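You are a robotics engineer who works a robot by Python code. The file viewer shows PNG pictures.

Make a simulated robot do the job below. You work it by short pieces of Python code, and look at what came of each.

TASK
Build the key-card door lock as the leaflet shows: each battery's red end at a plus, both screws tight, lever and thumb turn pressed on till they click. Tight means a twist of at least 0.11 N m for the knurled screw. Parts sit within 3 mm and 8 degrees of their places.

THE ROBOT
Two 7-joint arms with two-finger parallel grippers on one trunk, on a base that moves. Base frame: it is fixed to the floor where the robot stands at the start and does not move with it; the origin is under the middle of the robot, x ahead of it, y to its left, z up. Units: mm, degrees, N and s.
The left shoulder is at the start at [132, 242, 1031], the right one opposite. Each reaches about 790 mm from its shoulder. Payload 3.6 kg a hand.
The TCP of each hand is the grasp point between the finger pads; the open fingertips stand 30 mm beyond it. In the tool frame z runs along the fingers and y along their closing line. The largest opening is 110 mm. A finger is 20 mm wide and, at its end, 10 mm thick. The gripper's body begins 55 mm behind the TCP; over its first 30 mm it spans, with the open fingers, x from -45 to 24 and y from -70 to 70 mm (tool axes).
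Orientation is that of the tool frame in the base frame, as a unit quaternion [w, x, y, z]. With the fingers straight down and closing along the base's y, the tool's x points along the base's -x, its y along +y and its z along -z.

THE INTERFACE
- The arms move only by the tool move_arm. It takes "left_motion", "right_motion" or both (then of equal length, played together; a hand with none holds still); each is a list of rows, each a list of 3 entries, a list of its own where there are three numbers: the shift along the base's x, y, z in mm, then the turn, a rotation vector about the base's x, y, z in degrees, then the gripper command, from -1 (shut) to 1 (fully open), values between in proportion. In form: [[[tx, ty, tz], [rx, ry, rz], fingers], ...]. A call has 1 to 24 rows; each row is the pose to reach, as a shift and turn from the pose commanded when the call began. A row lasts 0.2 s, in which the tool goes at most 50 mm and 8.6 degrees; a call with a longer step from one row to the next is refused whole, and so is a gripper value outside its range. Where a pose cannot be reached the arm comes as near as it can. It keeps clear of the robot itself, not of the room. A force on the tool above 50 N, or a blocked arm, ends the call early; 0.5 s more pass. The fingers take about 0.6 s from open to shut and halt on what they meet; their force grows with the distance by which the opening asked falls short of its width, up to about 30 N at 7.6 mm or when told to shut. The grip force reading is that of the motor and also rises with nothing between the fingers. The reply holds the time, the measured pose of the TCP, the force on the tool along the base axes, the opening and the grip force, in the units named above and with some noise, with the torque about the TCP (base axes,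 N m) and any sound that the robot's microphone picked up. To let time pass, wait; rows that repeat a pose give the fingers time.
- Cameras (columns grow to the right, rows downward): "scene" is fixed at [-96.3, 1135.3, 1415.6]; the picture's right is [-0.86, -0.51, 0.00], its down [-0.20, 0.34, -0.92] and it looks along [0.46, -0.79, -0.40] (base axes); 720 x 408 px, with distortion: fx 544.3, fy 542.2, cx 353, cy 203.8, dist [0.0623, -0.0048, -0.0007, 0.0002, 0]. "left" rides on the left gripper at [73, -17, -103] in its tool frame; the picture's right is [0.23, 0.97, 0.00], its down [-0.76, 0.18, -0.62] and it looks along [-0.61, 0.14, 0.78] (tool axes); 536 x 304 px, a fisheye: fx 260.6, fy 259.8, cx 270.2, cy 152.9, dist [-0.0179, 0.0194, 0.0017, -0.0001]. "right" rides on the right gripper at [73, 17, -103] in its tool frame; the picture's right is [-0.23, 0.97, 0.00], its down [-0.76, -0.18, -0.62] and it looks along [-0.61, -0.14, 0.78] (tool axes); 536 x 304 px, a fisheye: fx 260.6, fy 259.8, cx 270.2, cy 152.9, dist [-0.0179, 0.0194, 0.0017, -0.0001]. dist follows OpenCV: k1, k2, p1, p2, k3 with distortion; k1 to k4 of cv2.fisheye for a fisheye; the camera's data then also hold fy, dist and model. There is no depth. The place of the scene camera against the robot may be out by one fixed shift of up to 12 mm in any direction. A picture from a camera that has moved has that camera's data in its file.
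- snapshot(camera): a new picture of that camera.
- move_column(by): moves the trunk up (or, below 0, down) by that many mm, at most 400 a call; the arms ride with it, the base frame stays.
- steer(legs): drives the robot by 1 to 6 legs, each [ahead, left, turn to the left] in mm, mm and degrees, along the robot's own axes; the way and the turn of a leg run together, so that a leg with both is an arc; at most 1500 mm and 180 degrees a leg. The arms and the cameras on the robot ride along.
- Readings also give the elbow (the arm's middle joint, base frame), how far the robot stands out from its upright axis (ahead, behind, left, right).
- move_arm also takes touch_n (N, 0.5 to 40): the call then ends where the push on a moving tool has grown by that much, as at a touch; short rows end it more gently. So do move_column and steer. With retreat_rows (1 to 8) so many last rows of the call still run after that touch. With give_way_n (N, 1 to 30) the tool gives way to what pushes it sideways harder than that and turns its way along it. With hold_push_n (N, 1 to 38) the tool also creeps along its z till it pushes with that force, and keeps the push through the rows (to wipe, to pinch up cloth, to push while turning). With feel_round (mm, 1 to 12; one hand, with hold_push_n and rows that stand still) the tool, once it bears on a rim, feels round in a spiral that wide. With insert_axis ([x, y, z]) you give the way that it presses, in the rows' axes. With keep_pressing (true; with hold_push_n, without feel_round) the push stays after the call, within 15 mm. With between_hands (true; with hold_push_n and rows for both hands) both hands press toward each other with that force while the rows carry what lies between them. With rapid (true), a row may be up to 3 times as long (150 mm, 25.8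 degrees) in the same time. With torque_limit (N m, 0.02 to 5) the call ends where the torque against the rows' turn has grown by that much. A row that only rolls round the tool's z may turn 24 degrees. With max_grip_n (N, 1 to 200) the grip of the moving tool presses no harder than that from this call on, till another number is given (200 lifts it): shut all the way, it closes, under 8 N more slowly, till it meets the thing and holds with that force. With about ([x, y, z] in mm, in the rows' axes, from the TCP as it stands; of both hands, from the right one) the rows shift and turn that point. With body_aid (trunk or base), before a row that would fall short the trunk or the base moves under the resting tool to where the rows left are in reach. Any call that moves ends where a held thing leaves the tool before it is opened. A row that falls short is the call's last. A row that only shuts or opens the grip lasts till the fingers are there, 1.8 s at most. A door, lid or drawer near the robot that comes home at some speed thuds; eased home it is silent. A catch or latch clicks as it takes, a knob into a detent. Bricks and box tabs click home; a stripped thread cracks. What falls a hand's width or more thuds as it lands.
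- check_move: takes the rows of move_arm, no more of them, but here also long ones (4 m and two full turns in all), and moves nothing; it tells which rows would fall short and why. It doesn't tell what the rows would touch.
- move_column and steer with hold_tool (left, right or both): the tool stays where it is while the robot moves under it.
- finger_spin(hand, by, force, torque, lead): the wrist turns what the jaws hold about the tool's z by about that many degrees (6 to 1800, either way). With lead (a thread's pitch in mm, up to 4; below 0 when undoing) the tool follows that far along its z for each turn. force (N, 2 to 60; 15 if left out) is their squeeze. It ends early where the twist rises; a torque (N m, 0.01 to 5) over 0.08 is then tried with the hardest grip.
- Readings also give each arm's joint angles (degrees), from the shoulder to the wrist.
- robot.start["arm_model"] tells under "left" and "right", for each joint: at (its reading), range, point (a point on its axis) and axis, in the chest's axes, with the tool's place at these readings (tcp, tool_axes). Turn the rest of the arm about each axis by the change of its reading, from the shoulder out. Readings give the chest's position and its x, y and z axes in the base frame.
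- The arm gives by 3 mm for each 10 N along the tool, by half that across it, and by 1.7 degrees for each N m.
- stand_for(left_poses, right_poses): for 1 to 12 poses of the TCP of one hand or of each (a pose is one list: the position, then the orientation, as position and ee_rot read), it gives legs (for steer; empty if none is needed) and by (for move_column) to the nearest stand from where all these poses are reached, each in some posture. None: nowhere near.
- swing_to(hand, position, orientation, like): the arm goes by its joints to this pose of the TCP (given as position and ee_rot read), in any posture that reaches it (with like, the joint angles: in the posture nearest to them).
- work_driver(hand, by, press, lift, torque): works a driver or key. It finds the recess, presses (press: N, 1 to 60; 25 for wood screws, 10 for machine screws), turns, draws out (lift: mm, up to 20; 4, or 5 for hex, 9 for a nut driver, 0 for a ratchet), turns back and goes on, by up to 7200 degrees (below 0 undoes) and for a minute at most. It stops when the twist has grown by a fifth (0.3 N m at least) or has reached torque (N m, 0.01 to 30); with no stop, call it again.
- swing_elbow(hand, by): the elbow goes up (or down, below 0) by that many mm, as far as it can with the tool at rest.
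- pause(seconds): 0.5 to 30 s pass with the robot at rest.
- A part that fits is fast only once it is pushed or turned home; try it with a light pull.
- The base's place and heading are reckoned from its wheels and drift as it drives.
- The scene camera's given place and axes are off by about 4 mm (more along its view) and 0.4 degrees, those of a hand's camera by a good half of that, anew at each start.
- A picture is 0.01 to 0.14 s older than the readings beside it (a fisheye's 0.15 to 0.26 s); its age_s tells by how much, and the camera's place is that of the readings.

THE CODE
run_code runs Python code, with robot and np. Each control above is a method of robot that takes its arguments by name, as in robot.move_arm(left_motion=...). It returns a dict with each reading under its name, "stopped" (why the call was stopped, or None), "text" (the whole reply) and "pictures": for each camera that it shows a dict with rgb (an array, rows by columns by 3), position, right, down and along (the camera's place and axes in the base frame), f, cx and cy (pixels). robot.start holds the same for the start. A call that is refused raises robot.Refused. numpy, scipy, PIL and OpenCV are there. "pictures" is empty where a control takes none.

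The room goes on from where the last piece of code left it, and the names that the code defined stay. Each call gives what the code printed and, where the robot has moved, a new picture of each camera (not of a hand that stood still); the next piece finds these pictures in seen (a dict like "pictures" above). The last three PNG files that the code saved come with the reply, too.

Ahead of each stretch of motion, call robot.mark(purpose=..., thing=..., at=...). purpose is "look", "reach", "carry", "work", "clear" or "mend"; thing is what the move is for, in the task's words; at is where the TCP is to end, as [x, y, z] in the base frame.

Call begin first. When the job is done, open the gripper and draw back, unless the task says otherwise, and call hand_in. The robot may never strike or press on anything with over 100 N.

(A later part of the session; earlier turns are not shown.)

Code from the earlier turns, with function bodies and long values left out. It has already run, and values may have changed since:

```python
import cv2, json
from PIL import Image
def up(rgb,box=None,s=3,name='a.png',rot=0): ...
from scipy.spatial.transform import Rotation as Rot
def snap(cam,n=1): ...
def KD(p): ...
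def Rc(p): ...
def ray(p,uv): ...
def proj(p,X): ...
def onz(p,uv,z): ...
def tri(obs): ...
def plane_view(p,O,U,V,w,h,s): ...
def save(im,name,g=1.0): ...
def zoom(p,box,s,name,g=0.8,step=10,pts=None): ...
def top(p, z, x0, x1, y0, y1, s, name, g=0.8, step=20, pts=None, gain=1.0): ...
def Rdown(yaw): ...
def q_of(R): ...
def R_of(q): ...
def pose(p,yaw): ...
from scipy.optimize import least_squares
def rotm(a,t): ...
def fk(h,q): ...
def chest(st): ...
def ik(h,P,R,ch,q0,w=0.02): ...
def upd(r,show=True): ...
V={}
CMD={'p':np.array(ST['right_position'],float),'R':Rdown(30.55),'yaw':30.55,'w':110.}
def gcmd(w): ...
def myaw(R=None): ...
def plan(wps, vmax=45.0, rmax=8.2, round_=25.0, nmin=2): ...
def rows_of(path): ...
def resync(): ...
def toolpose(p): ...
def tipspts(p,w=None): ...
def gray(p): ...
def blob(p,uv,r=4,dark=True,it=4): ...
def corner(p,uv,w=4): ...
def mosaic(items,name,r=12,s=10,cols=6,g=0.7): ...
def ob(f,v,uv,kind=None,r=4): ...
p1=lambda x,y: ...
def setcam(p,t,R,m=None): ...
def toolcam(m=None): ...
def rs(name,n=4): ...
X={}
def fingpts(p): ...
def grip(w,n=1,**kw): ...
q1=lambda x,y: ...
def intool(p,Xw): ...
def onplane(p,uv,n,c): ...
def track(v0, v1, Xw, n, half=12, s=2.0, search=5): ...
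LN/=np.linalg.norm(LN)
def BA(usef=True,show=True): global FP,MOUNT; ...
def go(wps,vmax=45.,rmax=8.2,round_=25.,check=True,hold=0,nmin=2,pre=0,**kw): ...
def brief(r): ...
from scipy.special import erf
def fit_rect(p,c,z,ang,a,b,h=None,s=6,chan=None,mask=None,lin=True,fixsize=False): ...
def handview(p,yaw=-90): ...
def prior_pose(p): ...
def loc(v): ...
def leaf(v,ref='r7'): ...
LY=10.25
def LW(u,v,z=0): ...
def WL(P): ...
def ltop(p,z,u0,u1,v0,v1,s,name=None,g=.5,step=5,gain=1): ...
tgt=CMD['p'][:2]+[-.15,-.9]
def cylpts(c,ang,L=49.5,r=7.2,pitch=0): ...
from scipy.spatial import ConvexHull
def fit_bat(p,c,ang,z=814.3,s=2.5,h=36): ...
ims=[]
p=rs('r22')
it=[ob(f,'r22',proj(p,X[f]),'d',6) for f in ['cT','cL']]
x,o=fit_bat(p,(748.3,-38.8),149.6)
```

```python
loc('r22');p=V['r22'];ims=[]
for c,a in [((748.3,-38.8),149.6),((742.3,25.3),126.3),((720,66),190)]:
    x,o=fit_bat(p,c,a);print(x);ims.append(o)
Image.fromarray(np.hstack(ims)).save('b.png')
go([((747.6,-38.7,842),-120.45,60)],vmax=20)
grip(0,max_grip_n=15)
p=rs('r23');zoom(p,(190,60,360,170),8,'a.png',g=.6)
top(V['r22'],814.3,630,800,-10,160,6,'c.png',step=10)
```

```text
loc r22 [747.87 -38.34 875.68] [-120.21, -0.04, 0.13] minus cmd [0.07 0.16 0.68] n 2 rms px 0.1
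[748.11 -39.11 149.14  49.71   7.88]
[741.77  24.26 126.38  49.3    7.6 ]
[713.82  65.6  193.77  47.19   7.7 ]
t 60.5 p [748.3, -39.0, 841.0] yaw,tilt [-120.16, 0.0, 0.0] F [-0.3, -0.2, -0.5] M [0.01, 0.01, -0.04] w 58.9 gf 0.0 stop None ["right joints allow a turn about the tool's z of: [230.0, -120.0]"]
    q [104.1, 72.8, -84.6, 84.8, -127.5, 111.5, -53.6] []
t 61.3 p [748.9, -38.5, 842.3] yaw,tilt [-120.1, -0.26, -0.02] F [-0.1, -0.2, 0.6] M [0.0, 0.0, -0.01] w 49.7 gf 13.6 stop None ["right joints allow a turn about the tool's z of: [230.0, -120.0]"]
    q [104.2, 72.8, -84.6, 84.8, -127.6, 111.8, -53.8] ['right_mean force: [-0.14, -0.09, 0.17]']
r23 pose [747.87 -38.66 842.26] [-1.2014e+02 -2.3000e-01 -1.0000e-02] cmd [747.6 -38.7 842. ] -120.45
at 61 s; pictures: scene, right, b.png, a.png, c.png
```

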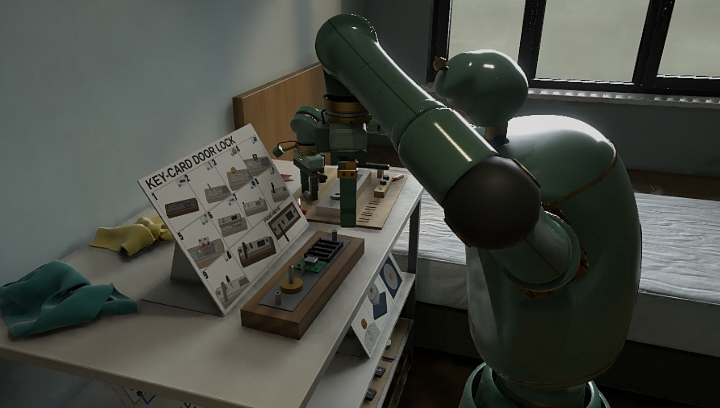

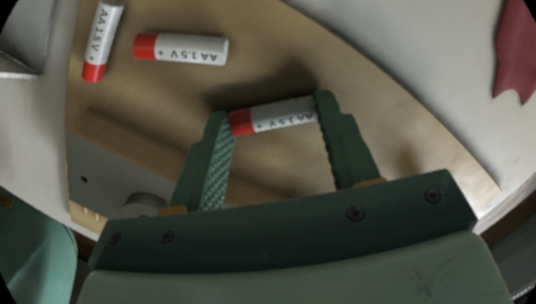

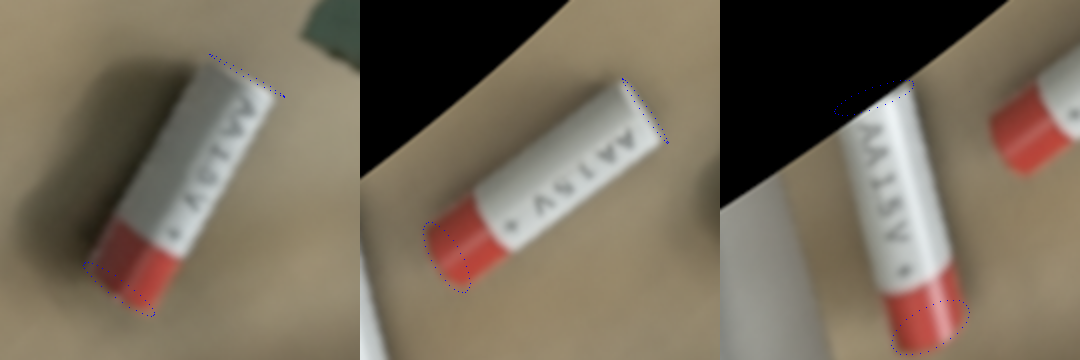

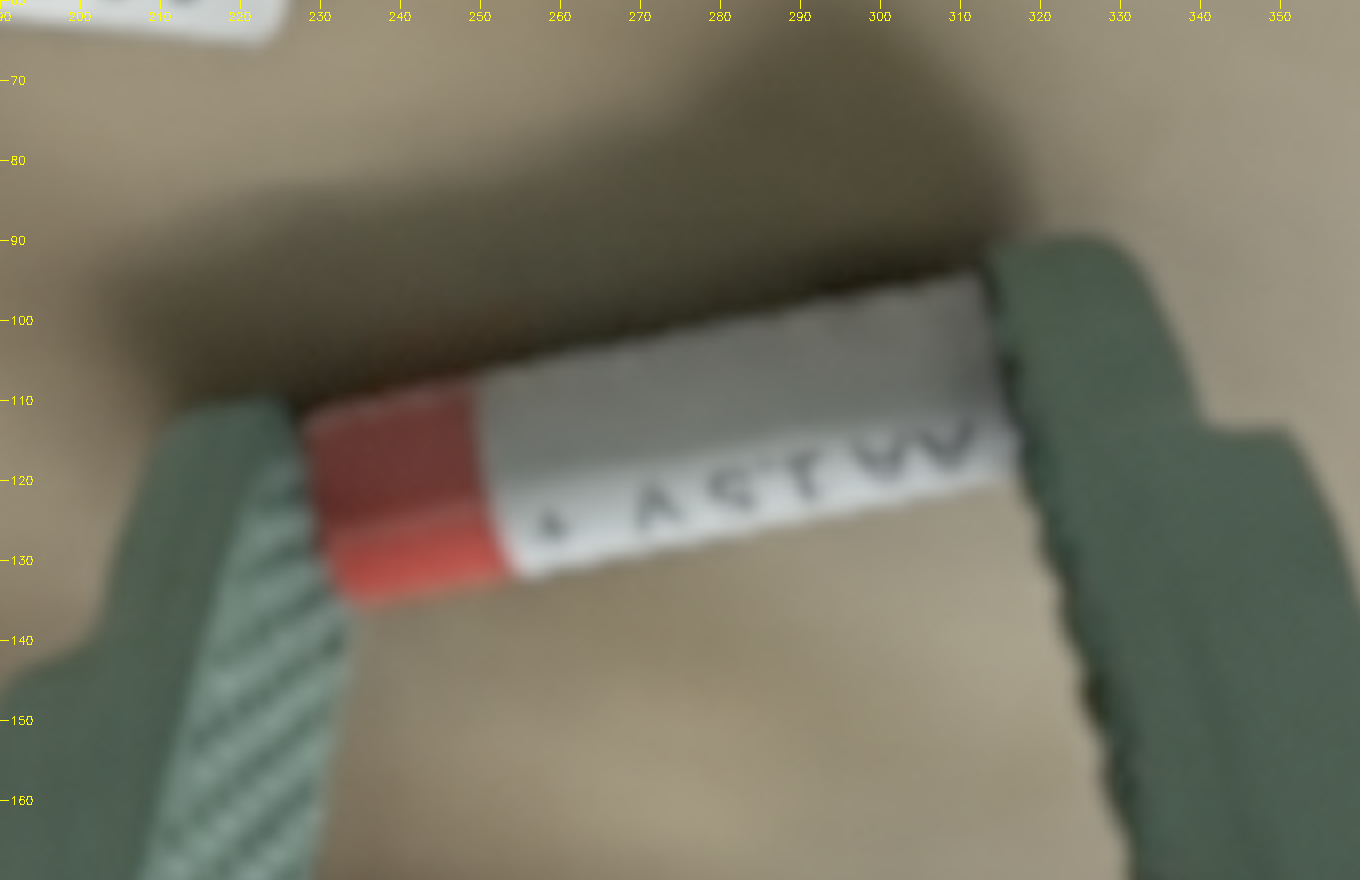

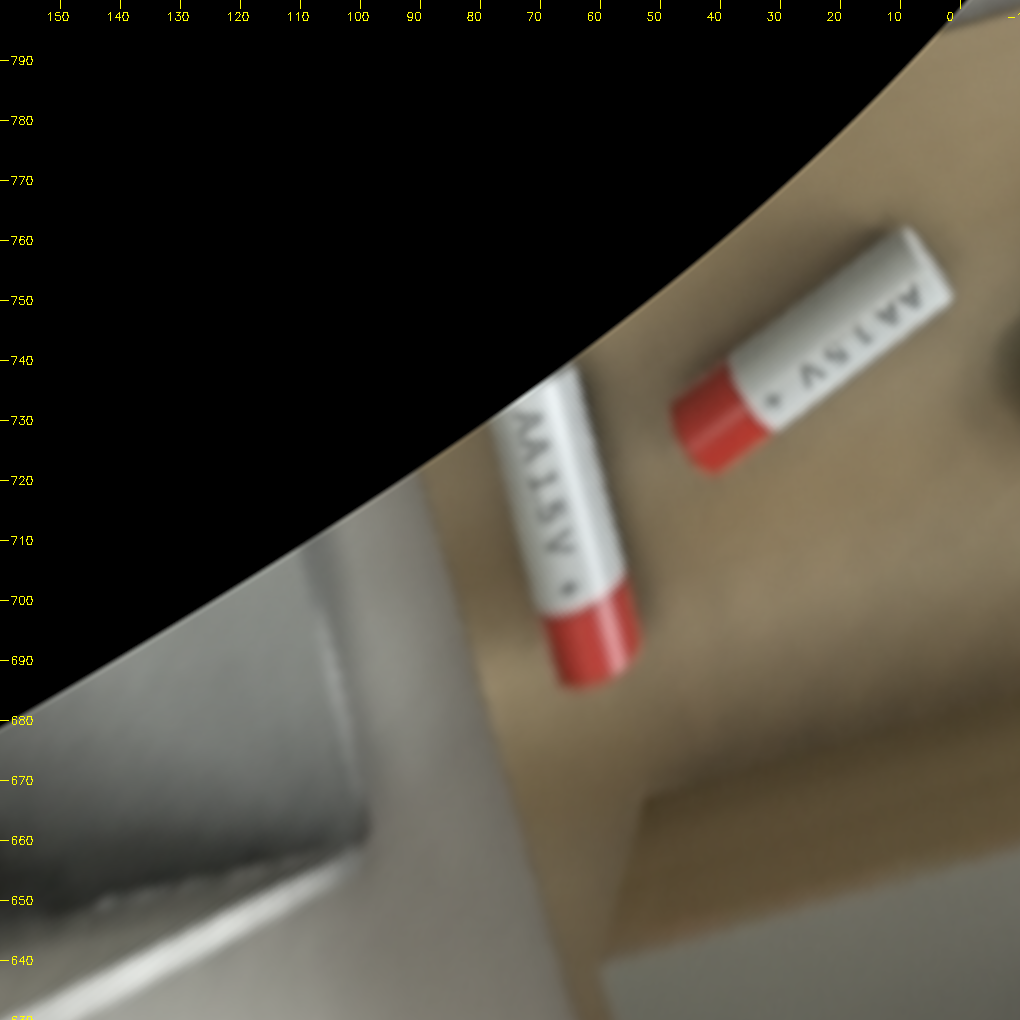

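```python
tc=toolcam()
def midray(tc,a,b,z):
    d=ray(tc,a)+ray(tc,b);return tc['position']+d*(z-tc['position'][2])/d[2]
print(midray(tc,(270,102.7),(275,128.3),27.7))
for c,a in [((742.3,25.3),126.3),((714,66),193)]: print(fit_bat(V['r23'],c,a)[0])
S1=LW(0,-46)[:2];print(S1)
robot.mark(purpose='carry',thing='first battery',at=[*S1,885])
go([((747.6,-38.7,905),-124,0),((585,10,935),-185,0),((*S1,935),-259.75,0),((*S1,915),-259.75,0)],round_=50,hold=2);p=rs('r24')
zoom(p,(170,0,380,210),7,'a.png',g=.5,pts=proj(p,[X[f] for f in X]))
```

```text
[ 0.47733831  0.41439338 27.7       ]
[742.29  24.94 126.65  49.48   7.54]
[713.57  66.35 193.92  47.19   7.58]
[489.64789064 294.35073949]
t 66.0 p [490.5, 293.5, 914.3] yaw,tilt [100.55, -0.06, -0.25] F [0.1, -0.3, 0.2] M [0.02, 0.0, 0.0] w 49.7 gf 13.4 stop None ["right joints allow a turn about the tool's z of: [40.0, -330.0]"]
    q [104.0, 25.4, -71.5, 109.0, -139.6, 136.9, 141.6] ['right_mean force: [-0.03, 0.12, -0.43]']
r24 pose [489.86 294.33 914.89] [ 1.0058e+02 -5.0000e-02 -2.3000e-01] cmd [489.65 294.35 915.  ] -259.75
at 66 s; pictures: scene, right, a.png
```

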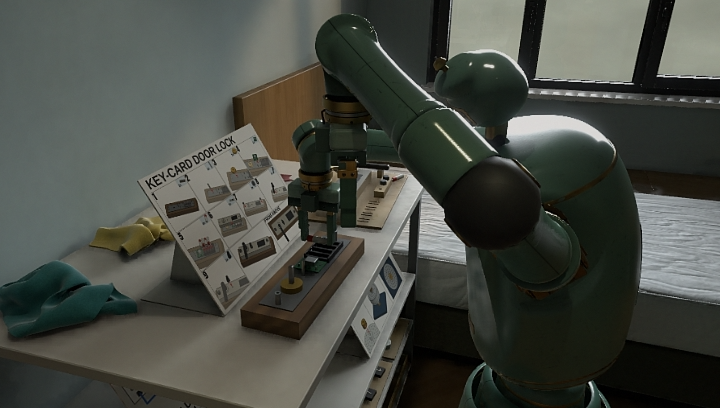

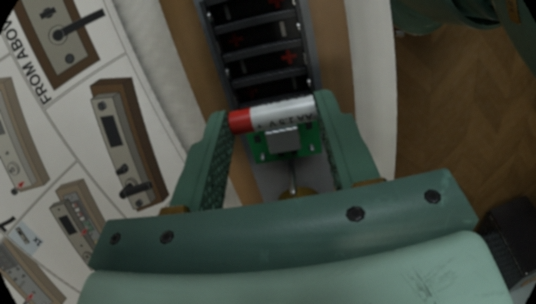

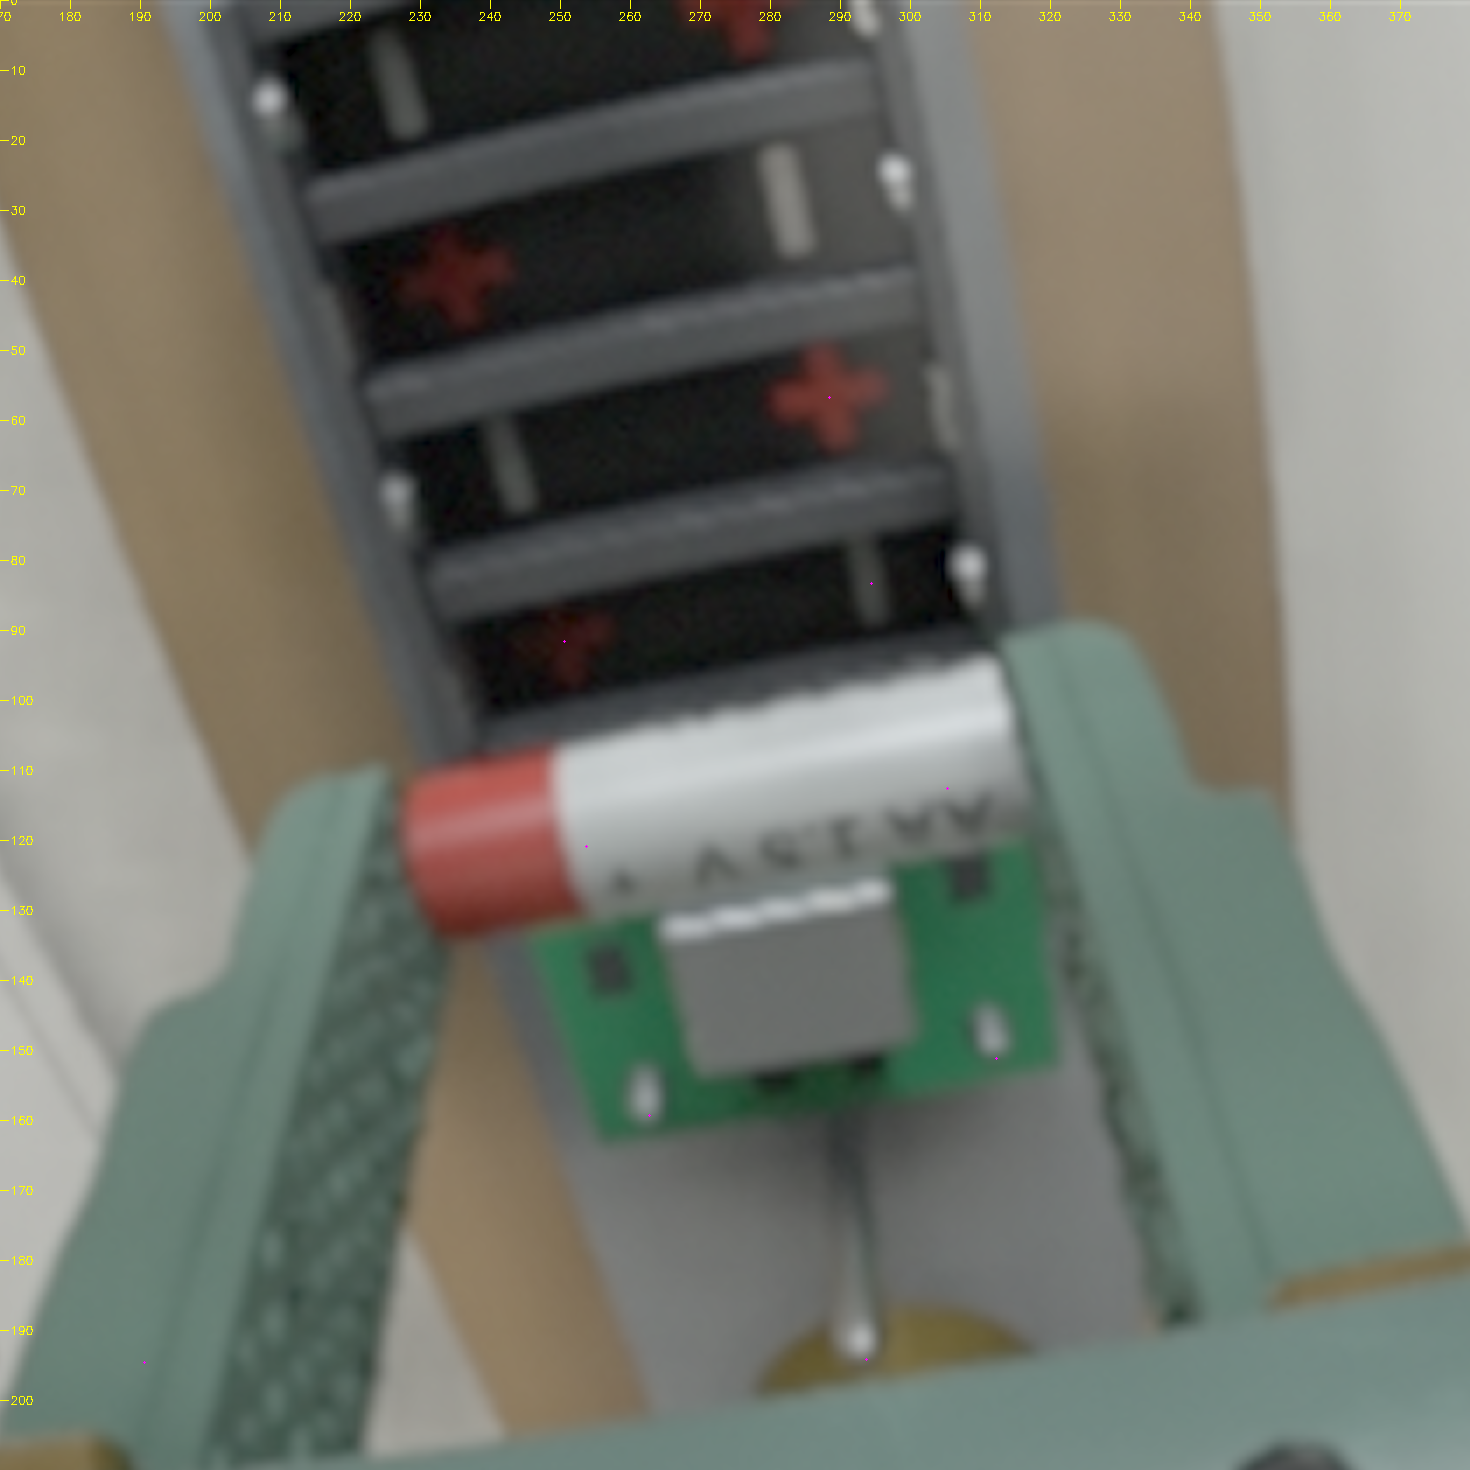

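```python
ob('p2','r24',(288.2,56.4));ob('p1','r24',(250.6,91.3));ob('m2','r24',(242.7,66));ob('p3','r24',(235,39.5));ob('m3','r24',(282.4,28.6));leaf('r24')
ob('p3','r1',q1(511,261.2));ob('m3','r1',q1(479.3,256),'b',4)
BA(show=['p1','p2','p3','m1','m2','m3','r24','postR','postL','pinF','pinN','shaft','sptop'])
for f in ['postL','postR','pinF','pinN','shaft','sptop','p1','p2','p3','m1','m2','m3']: print(f,WL(X[f]).tolist())
p=V['r24'];print(WL(p['t']).tolist())
Image.fromarray(np.vstack([ltop(V[v],853,-36,36,-125,-15,10) for v in ('r24','r6')])).save('b.png')
```

```text
mount [ 0.99 -0.5   2.1   0.09 -0.07  0.11] +- [0.35 0.25 1.05 0.07 0.08 0.07] fing [ 0.91  9.38 29.69] cost 62.2 311
   postR [505.92 203.9  866.64] [0.4 0.5 1.3] n 2 maxres 0.08 r1
   postL [457.12 475.12 867.21] [0.2 0.3 1.3] n 8 maxres 0.2 r15
   p1 [505.1  296.85 845.46] [0.3 0.3 1.2] n 3 maxres 0.19 r1
   p2 [477.71 271.66 845.36] [0.3 0.3 1.2] n 3 maxres 0.2 r1
   m1 [473.73 291.59 845.93] [0.3 0.4 1.4] n 2 maxres 0.1 r1
   m2 [509.04 277.35 844.56] [0.5 0.7 2.1] n 2 maxres 0.02 r1
   pinF [499.49 351.83 856.3 ] [0.2 0.6 1.4] n 4 maxres 0.21 r11
   pinN [460.17 345.06 856.55] [0.2 0.6 1.4] n 4 maxres 0.24 r16
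   shaft [476.03 369.45 879.  ] [0.2 0.5 1.4] n 3 maxres 0.39 r11
   sptop [467.32 421.9  895.66] [0.2 0.7 1.4] n 2 maxres 0.3 r16
   p3 [512.39 257.72 845.07] [0.5 0.6 2.2] n 2 maxres 0.06 r1
   m3 [481.03 252.11 844.73] [0.3 0.4 1.8] n 2 maxres 0.08 r1
   r24 [489.87 294.31 914.95] [ 0.01 -0.02  0.06 -0.    0.   -0.03]
postL [0.16, 137.67, 867.21]
postR [-0.09, -137.9, 866.64]
pinF [19.91, 8.81, 856.3]
pinN [-19.98, 9.15, 856.55]
shaft [-0.04, 30.32, 879.0]
sptop [0.73, 83.49, 895.66]
p1 [15.65, -46.29, 845.46]
p2 [-15.78, -66.2, 845.36]
p3 [15.86, -86.09, 845.07]
m1 [-16.15, -45.88, 845.93]
m2 [16.05, -66.18, 844.56]
m3 [-16.0, -86.03, 844.73]
[0.21, -46.08, 914.95]
at 66 s; pictures: b.png
```

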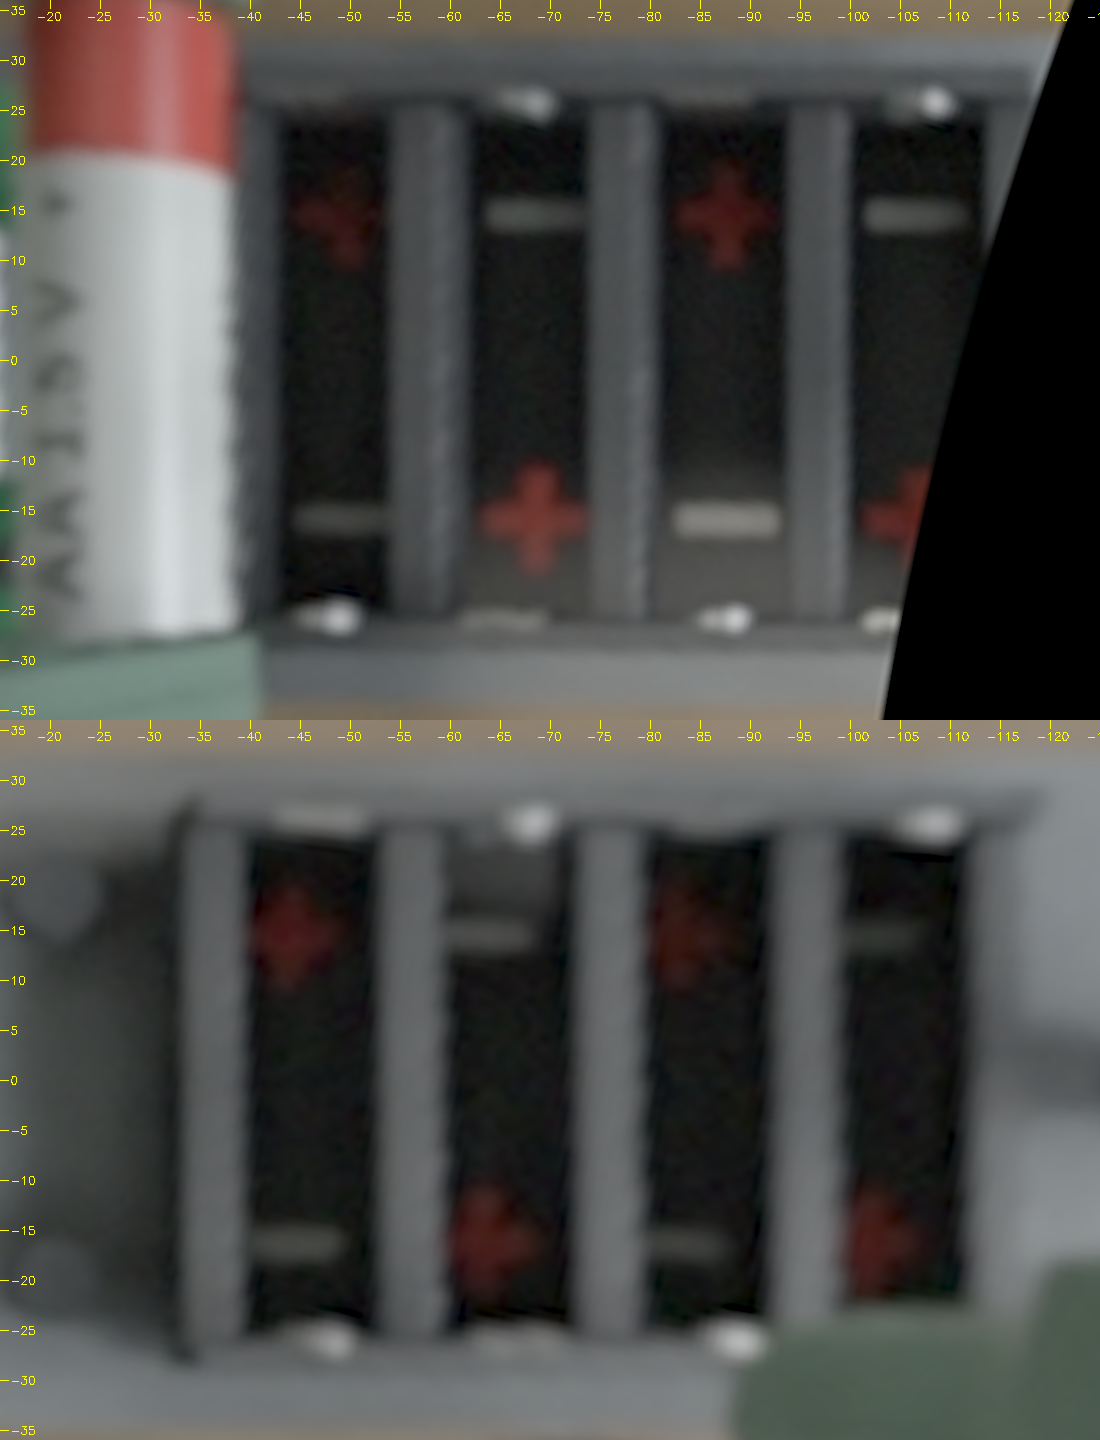

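```python
T1=LW(-.5,-46.2)[:2]
go([((*T1,894),-260,0)],vmax=20)
r=go([((*T1,878),-260,0)],vmax=2,touch_n=3)
p=rs('r25');p['sig']=(.7,.1);leaf('r25');loc('r25');print(WL(p['t']));zoom(p,(190,30,360,180),8,'a.png',g=.5)
zoom(snap('scene',6),(290,215,350,275),14,'c.png',g=.55,step=5)
```

```text
t 67.0 p [488.7, 294.3, 893.4] yaw,tilt [100.07, -0.05, -0.41] F [-0.3, 0.2, 0.2] M [0.02, 0.0, 0.01] w 49.7 gf 13.8 stop None ["right joints allow a turn about the tool's z of: [40.0, -330.0]"]
    q [101.2, 25.7, -72.1, 110.0, -141.1, 135.0, 143.2] []
t 69.0 p [488.7, 293.5, 885.6] yaw,tilt [100.07, 0.1, -0.24] F [-0.2, -0.5, 1.4] M [0.03, -0.06, 0.01] w 49.7 gf 13.8 stop stopped in row 7 (right hand): the force on the tool changed by as much as was asked; the commanded pose now lies on the row's line, as far along as the tool got ["right joints allow a turn about the tool's z of: [40.0, -330.0]"]
    q [100.2, 25.8, -72.5, 110.2, -141.8, 134.2, 143.6] []
    now [489.19 294.06 886.63]
r25 pose [488.93 294.04 886.63] [ 1.0008e+02  7.0000e-02 -2.1000e-01] cmd [489.19 294.06 886.63] -260.0
loc r25 [489.4  294.39 886.41] [100.09, 0.07, -0.21] minus cmd [ 0.21  0.33 -0.22] n 6 rms px 0.15
[-2.3000e-01 -4.5920e+01  8.8641e+02]
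at 69 s; pictures: scene, right, a.png, c.png
```

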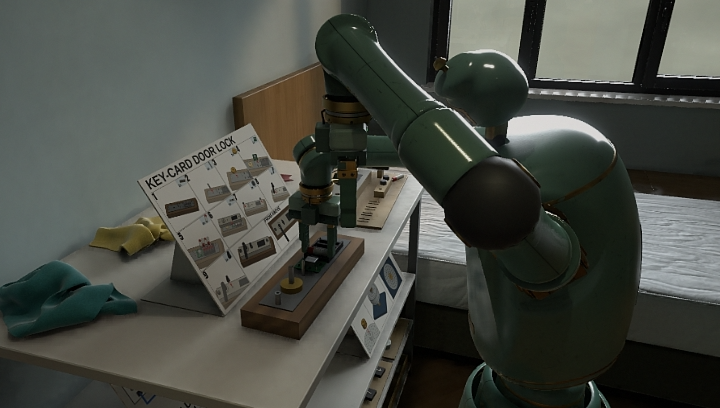

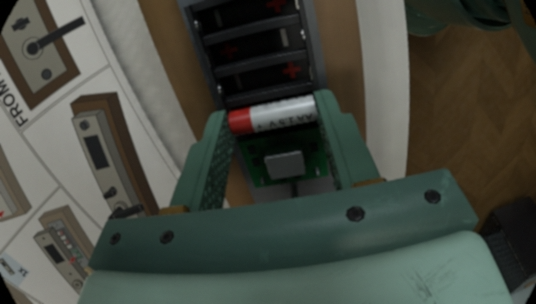

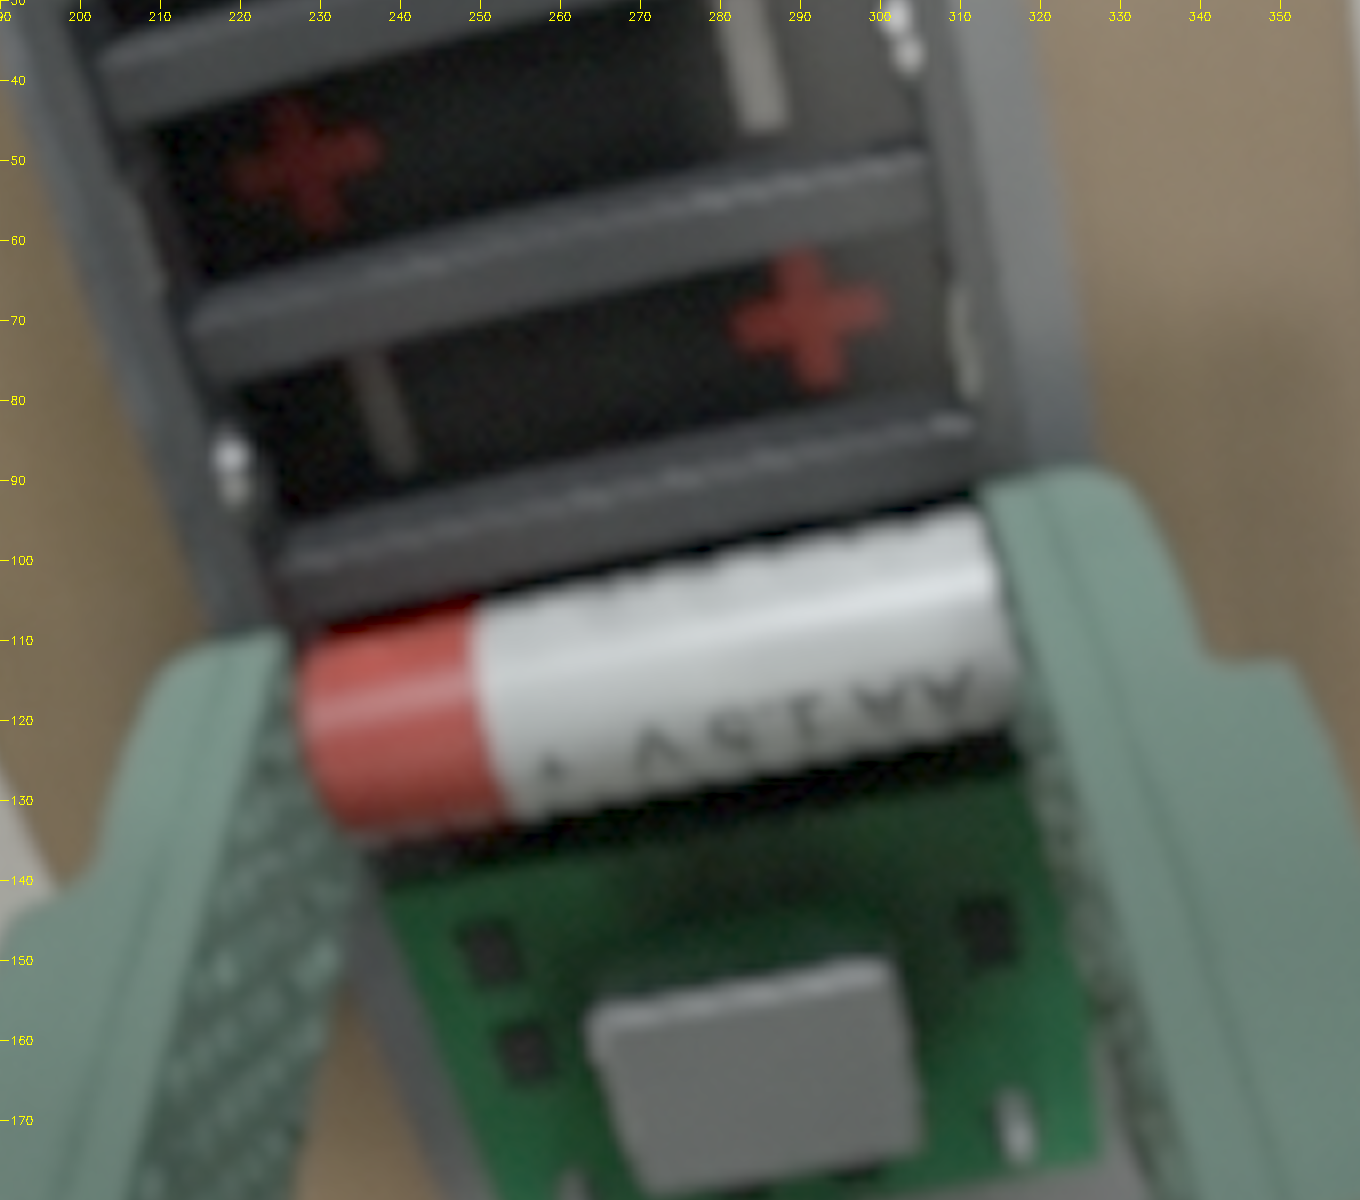

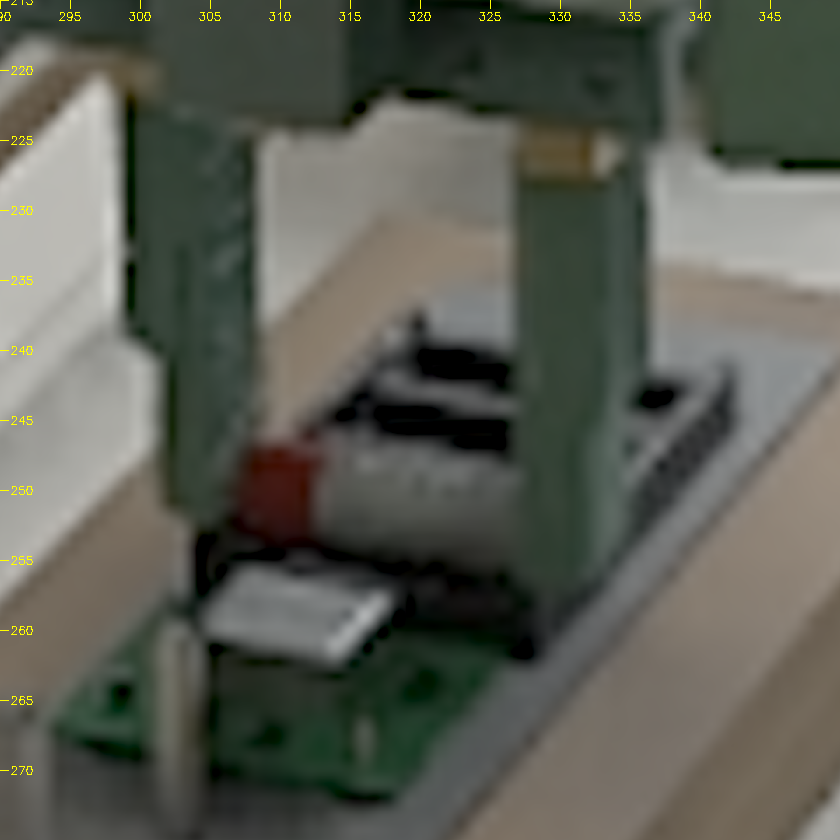

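```python
grip(60)
p=rs('r26');p['sig']=(.7,.1);leaf('r26');loc('r26');print(WL(p['t']))
zoom(p,(190,50,360,170),8,'a.png',g=.5,pts=proj(p,cylpts(LW(-.6,-46.1,852.2),LY)))
zoom(snap('scene',6),(290,215,350,275),14,'c.png',g=.55,step=5)
```

```text
t 69.8 p [489.0, 293.6, 885.3] yaw,tilt [100.07, -0.05, -0.41] F [0.2, 0.5, 0.5] M [-0.01, -0.02, 0.01] w 59.6 gf 0.0 stop None ["right joints allow a turn about the tool's z of: [40.0, -330.0]"]
    q [100.2, 25.8, -72.5, 110.2, -141.7, 134.2, 143.6] ['right_mean force: [0.27, 0.26, 0.58]']
r26 pose [489.   294.06 886.52] [ 1.0008e+02 -3.0000e-02 -3.2000e-01] cmd [489.19 294.06 886.63] -260.0
loc r26 [488.55 294.1  886.17] [100.06, -0.04, -0.31] minus cmd [-0.64  0.03 -0.47] n 6 rms px 0.08
[ -1.12 -46.05 886.17]
at 70 s; pictures: scene, right, a.png, c.png
```

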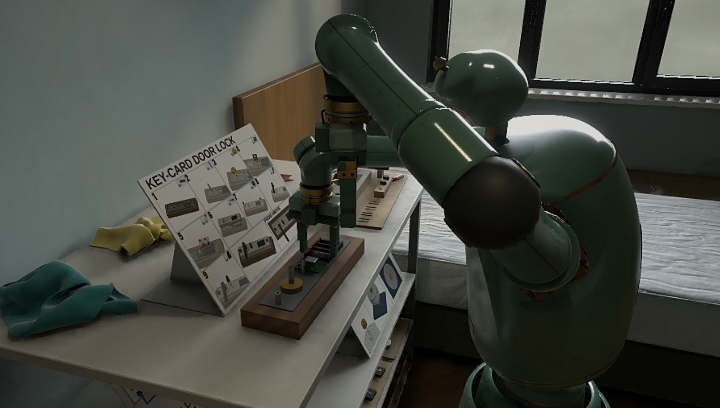

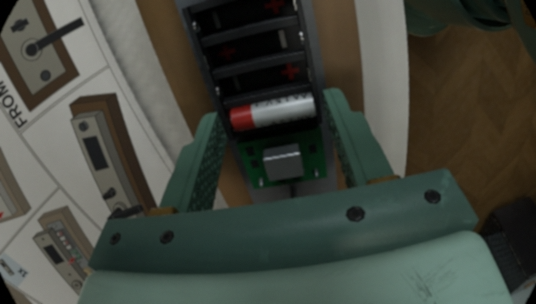

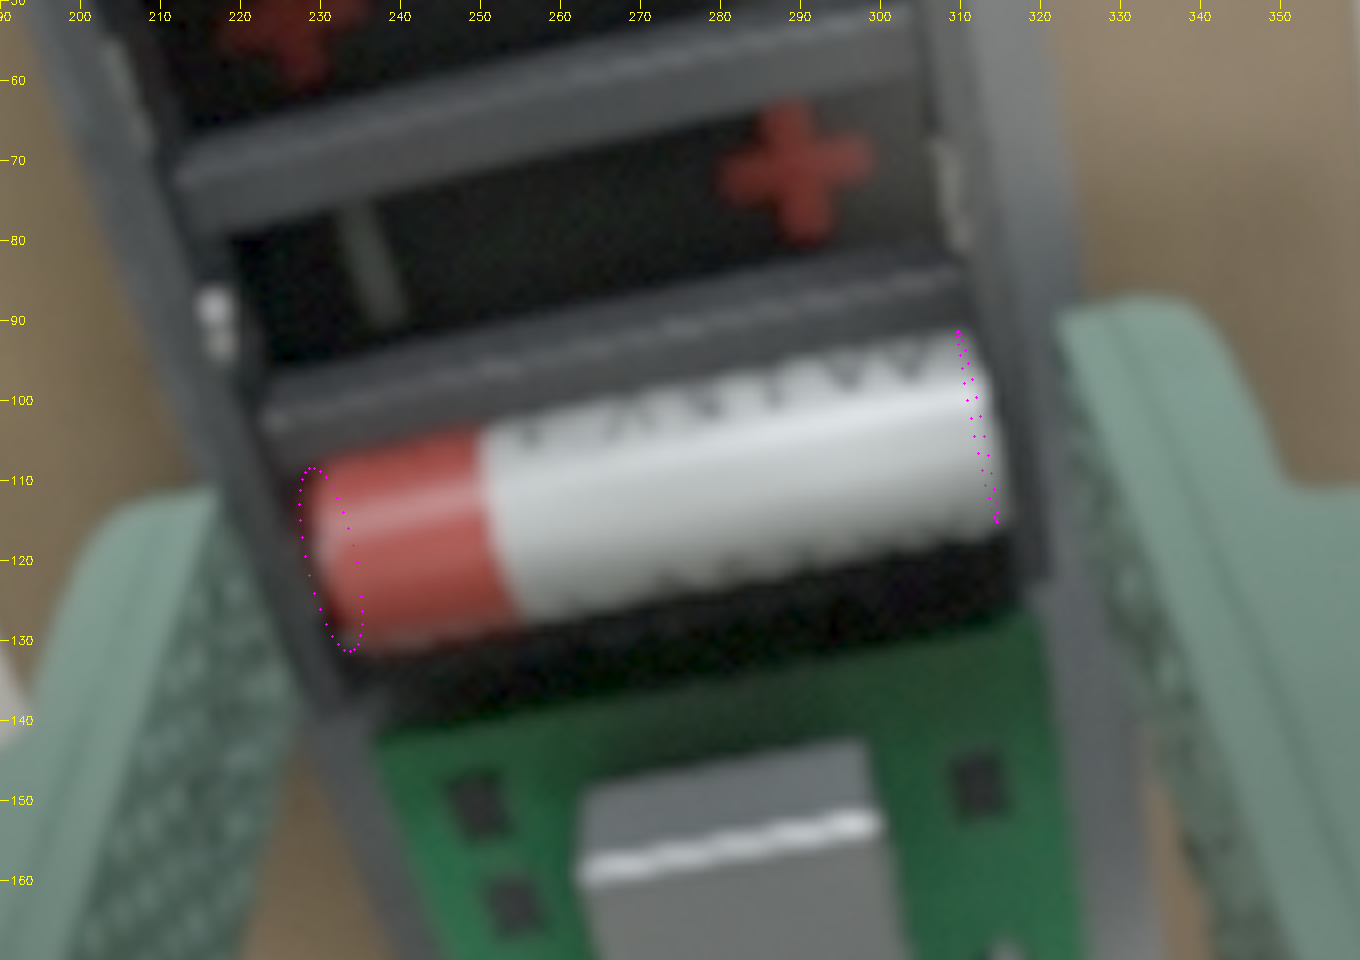

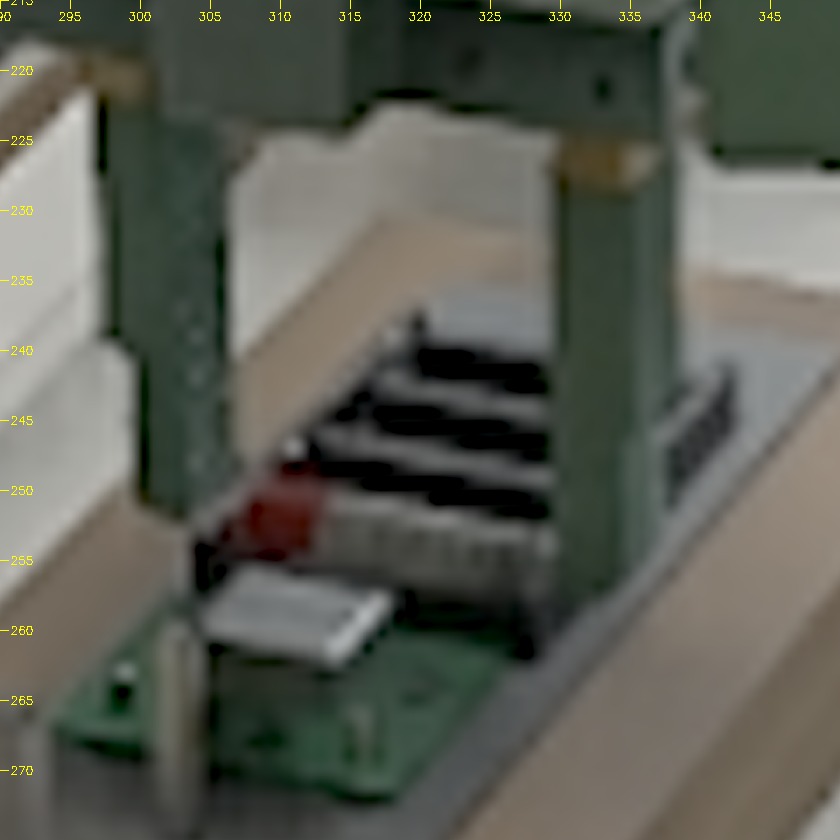

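```python
CMD['tilt']=0.
def Rt(yaw,tilt): return Rdown(yaw)*Rot.from_euler('y',tilt,degrees=True)
def plan(wps,vmax=45.,rmax=8.2,round_=25.,nmin=2):
    W=np.array([np.r_[CMD['p'],CMD['yaw'],CMD['w'],CMD['tilt']]]+[np.r_[w[0],w[1],w[2],(w[3] if len(w)>3 else 0)] for w in wps],float)
    dist=lambda A:np.maximum(np.maximum(np.linalg.norm(np.diff(A[:,:3],axis=0),axis=1),np.hypot(np.diff(A[:,3]),np.diff(A[:,5]))*vmax/rmax),1e-6)
    d=dist(W);pts=[W[0]]
    for i in range(1,len(W)-1):
        a=W[i]+(W[i-1]-W[i])*min(round_/d[i-1],.5);b=W[i]+(W[i+1]-W[i])*min(round_/d[i],.5)
        for t in np.linspace(0,1,9): pts.append((1-t)**2*a+2*t*(1-t)*W[i]+t*t*b)
    pts.append(W[-1]);pts=np.array(pts);s=np.r_[0,np.cumsum(dist(pts))];n=nmin
    while True:
        k=np.arange(n);v=np.minimum(1,np.minimum((k+1)/2.5,(n-k)/2.5));st=v/v.sum()*s[-1]
        if (st<=vmax*v+1e-9).all(): break
        n+=1
    ss=np.cumsum(st)
    return np.array([np.interp(ss,s,pts[:,j]) for j in range(6)]).T
def rows_of(path):
    R0=Rt(CMD['yaw'],CMD['tilt']).inv()
    return [[[float(a) for a in (x[:3]-CMD['p'])],[float(a) for a in np.degrees((Rt(x[3],x[5])*R0).as_rotvec())],gcmd(x[4])] for x in path]
def setcmd(x): CMD['p']=x[:3].copy();CMD['yaw']=x[3];CMD['w']=x[4];CMD['tilt']=x[5]
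def go(wps,vmax=45.,rmax=8.2,round_=25.,check=True,hold=0,nmin=2,**kw):
    path=plan(wps,vmax,rmax,round_,nmin)
    if hold: path=np.vstack([path]+[path[-1:]]*hold)
    if len(path)>24: print('rows',len(path))
    for i in range(0,len(path),24):
        seg=path[i:i+24];rows=rows_of(seg);st=np.r_[CMD['p'],CMD['yaw'],CMD['w'],CMD['tilt']]
        if check:
            c=robot.check_move(right_motion=rows)
            if 'every row is in reach' not in c['text']: print('CHECK',c['text']);raise RuntimeError('check')
        r=upd(robot.move_arm(right_motion=rows,**kw),False);brief(r);setcmd(seg[-1])
        if r['stopped']:
            m=(np.array(r['right_position'])+toolpose(snap('right'))[0])/2
            A=np.vstack([st,seg]);D=np.vstack([a+(b-a)*np.linspace(0,1,100)[:,None] for a,b in zip(A[:-1],A[1:])]);setcmd(D[np.linalg.norm(D[:,:3]-m,axis=1).argmin()])
            if "on the row's line" not in r['stopped']: resync();CMD['p']=m
            print('    now',CMD['p'].round(2));break
    return r
def batpose(c,yaw,tilt,back=0): return np.array([c[0],c[1],814.3])-(27.7+back)*Rt(yaw,tilt).apply([0,0,1])
B1=(714.3,66.1);G=batpose(B1,-256.1,-12);print(G,batpose(B1,-256.1,-12,35))
robot.mark(purpose='reach',thing='second battery',at=G.tolist())
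go([((*CMD['p'][:2],935),-260,62),((570,70,945),-258,64,-7),(batpose(B1,-256.1,-12,85),-256.1,64,-12),(batpose(B1,-256.1,-12,35),-256.1,64,-12)],round_=40,hold=2);p=rs('r27')
x,o=fit_bat(p,B1,193.9);print(x);Image.fromarray(o).save('a.png')
```

```text
[715.68351025  60.50949445 841.39468854] [717.4316279   53.44567878 875.62985457]
t 72.6 p [717.3, 53.3, 875.2] yaw,tilt [103.85, -3.18, 11.47] F [0.5, -0.7, 0.4] M [-0.01, 0.0, 0.06] w 62.5 gf 0.0 stop None ["right joints allow a turn about the tool's z of: [100.0, -270.0]"]
    q [92.7, 67.1, -63.7, 90.4, -125.1, 116.3, 90.6] ['right_mean force: [-0.2, -0.05, -0.53]']
r27 pose [717.42  53.36 875.6 ] [103.82  -3.17  11.5 ] cmd [717.43  53.45 875.63] -256.1
[714.47  67.43 193.31  49.58   7.83]
at 73 s; pictures: scene, right, a.png
```

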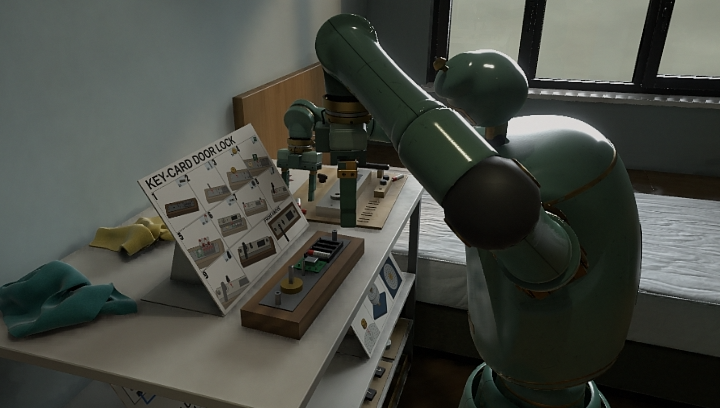

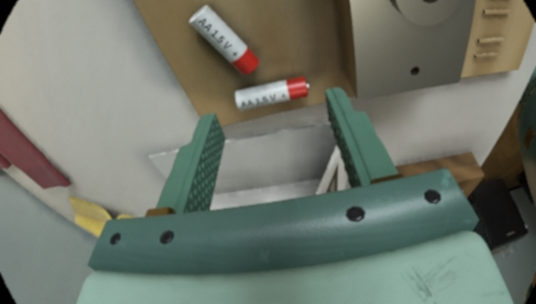

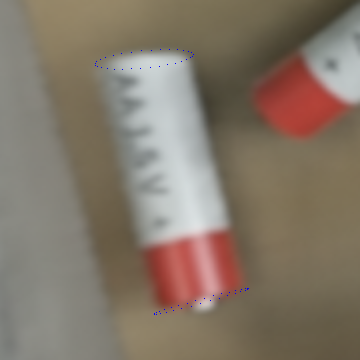

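```python
ob('cL','r27',proj(V['r27'],X['cL']),'d',8);loc('r27');x,o=fit_bat(V['r27'],B1,193.9);print(x,fit_bat(V['r27'],(742.3,25),126.5)[0])
B1=(713.8,66.7)
go([(batpose(B1,-256.3,-12),-256.3,60,-12)],vmax=20)
r=grip(0);assert 48.5<r['right_grip_width']<51
S2=LW(-.2,-66.2)[:2]
robot.mark(purpose='carry',thing='second battery',at=[*S2,887])
go([(batpose(B1,-256.3,-12,80),-256.3,0,-12),((570,70,940),-258,0,-7),((*S2,935),-259.85,0,0),((*S2,903),-259.85,0,0)],round_=40,hold=2);p=rs('r28');leaf('r28');loc('r28');print(WL(p['t']).tolist())
zoom(p,(190,30,360,170),8,'a.png',g=.5,pts=proj(p,cylpts(p['t']+p['R']@[0,-.6,27.7],LY)))
```

```text
loc r27 [717.43  52.33 875.18] [103.86, -3.16, 11.49] minus cmd [-0.01 -1.11 -0.45] n 1 rms px 0.2
[714.52  66.08 193.37  49.47   7.82] [742.51  24.8  126.66  49.28   7.92]
t 74.1 p [716.0, 61.8, 840.6] yaw,tilt [103.88, -2.86, 11.51] F [-0.1, -0.6, 0.2] M [0.01, -0.01, 0.02] w 59.3 gf 0.1 stop None ["right joints allow a turn about the tool's z of: [80.0, -270.0]"]
    q [87.2, 66.5, -62.8, 91.7, -124.3, 109.9, 94.6] []
t 74.9 p [715.7, 61.5, 840.9] yaw,tilt [103.88, -2.86, 11.51] F [0.2, 0.4, -0.6] M [0.05, -0.03, 0.0] w 49.7 gf 13.6 stop None ["right joints allow a turn about the tool's z of: [80.0, -270.0]"]
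    q [87.2, 66.5, -62.8, 91.7, -124.3, 110.0, 94.6] ['right_mean force: [-0.01, -0.14, 0.46]']
t 78.0 p [493.2, 273.0, 903.3] yaw,tilt [100.39, -0.09, 0.07] F [0.6, -0.5, -0.9] M [0.0, 0.02, -0.05] w 49.2 gf 13.2 stop None ["right joints allow a turn about the tool's z of: [40.0, -330.0]"]
    q [101.4, 29.3, -70.2, 113.3, -140.7, 137.0, 141.5] ['right_mean force: [0.44, 0.17, -0.38]']
r28 pose [493.1  274.24 903.45] [ 1.0035e+02 -4.0000e-02  9.0000e-02] cmd [493.05 274.44 903.  ] -259.85
loc r28 [493.07 273.87 904.08] [100.32, 0.01, 0.1] minus cmd [ 0.03 -0.57  1.08] n 7 rms px 0.12
[-0.27, -66.76, 904.08]
at 78 s; pictures: scene, right, a.png
```

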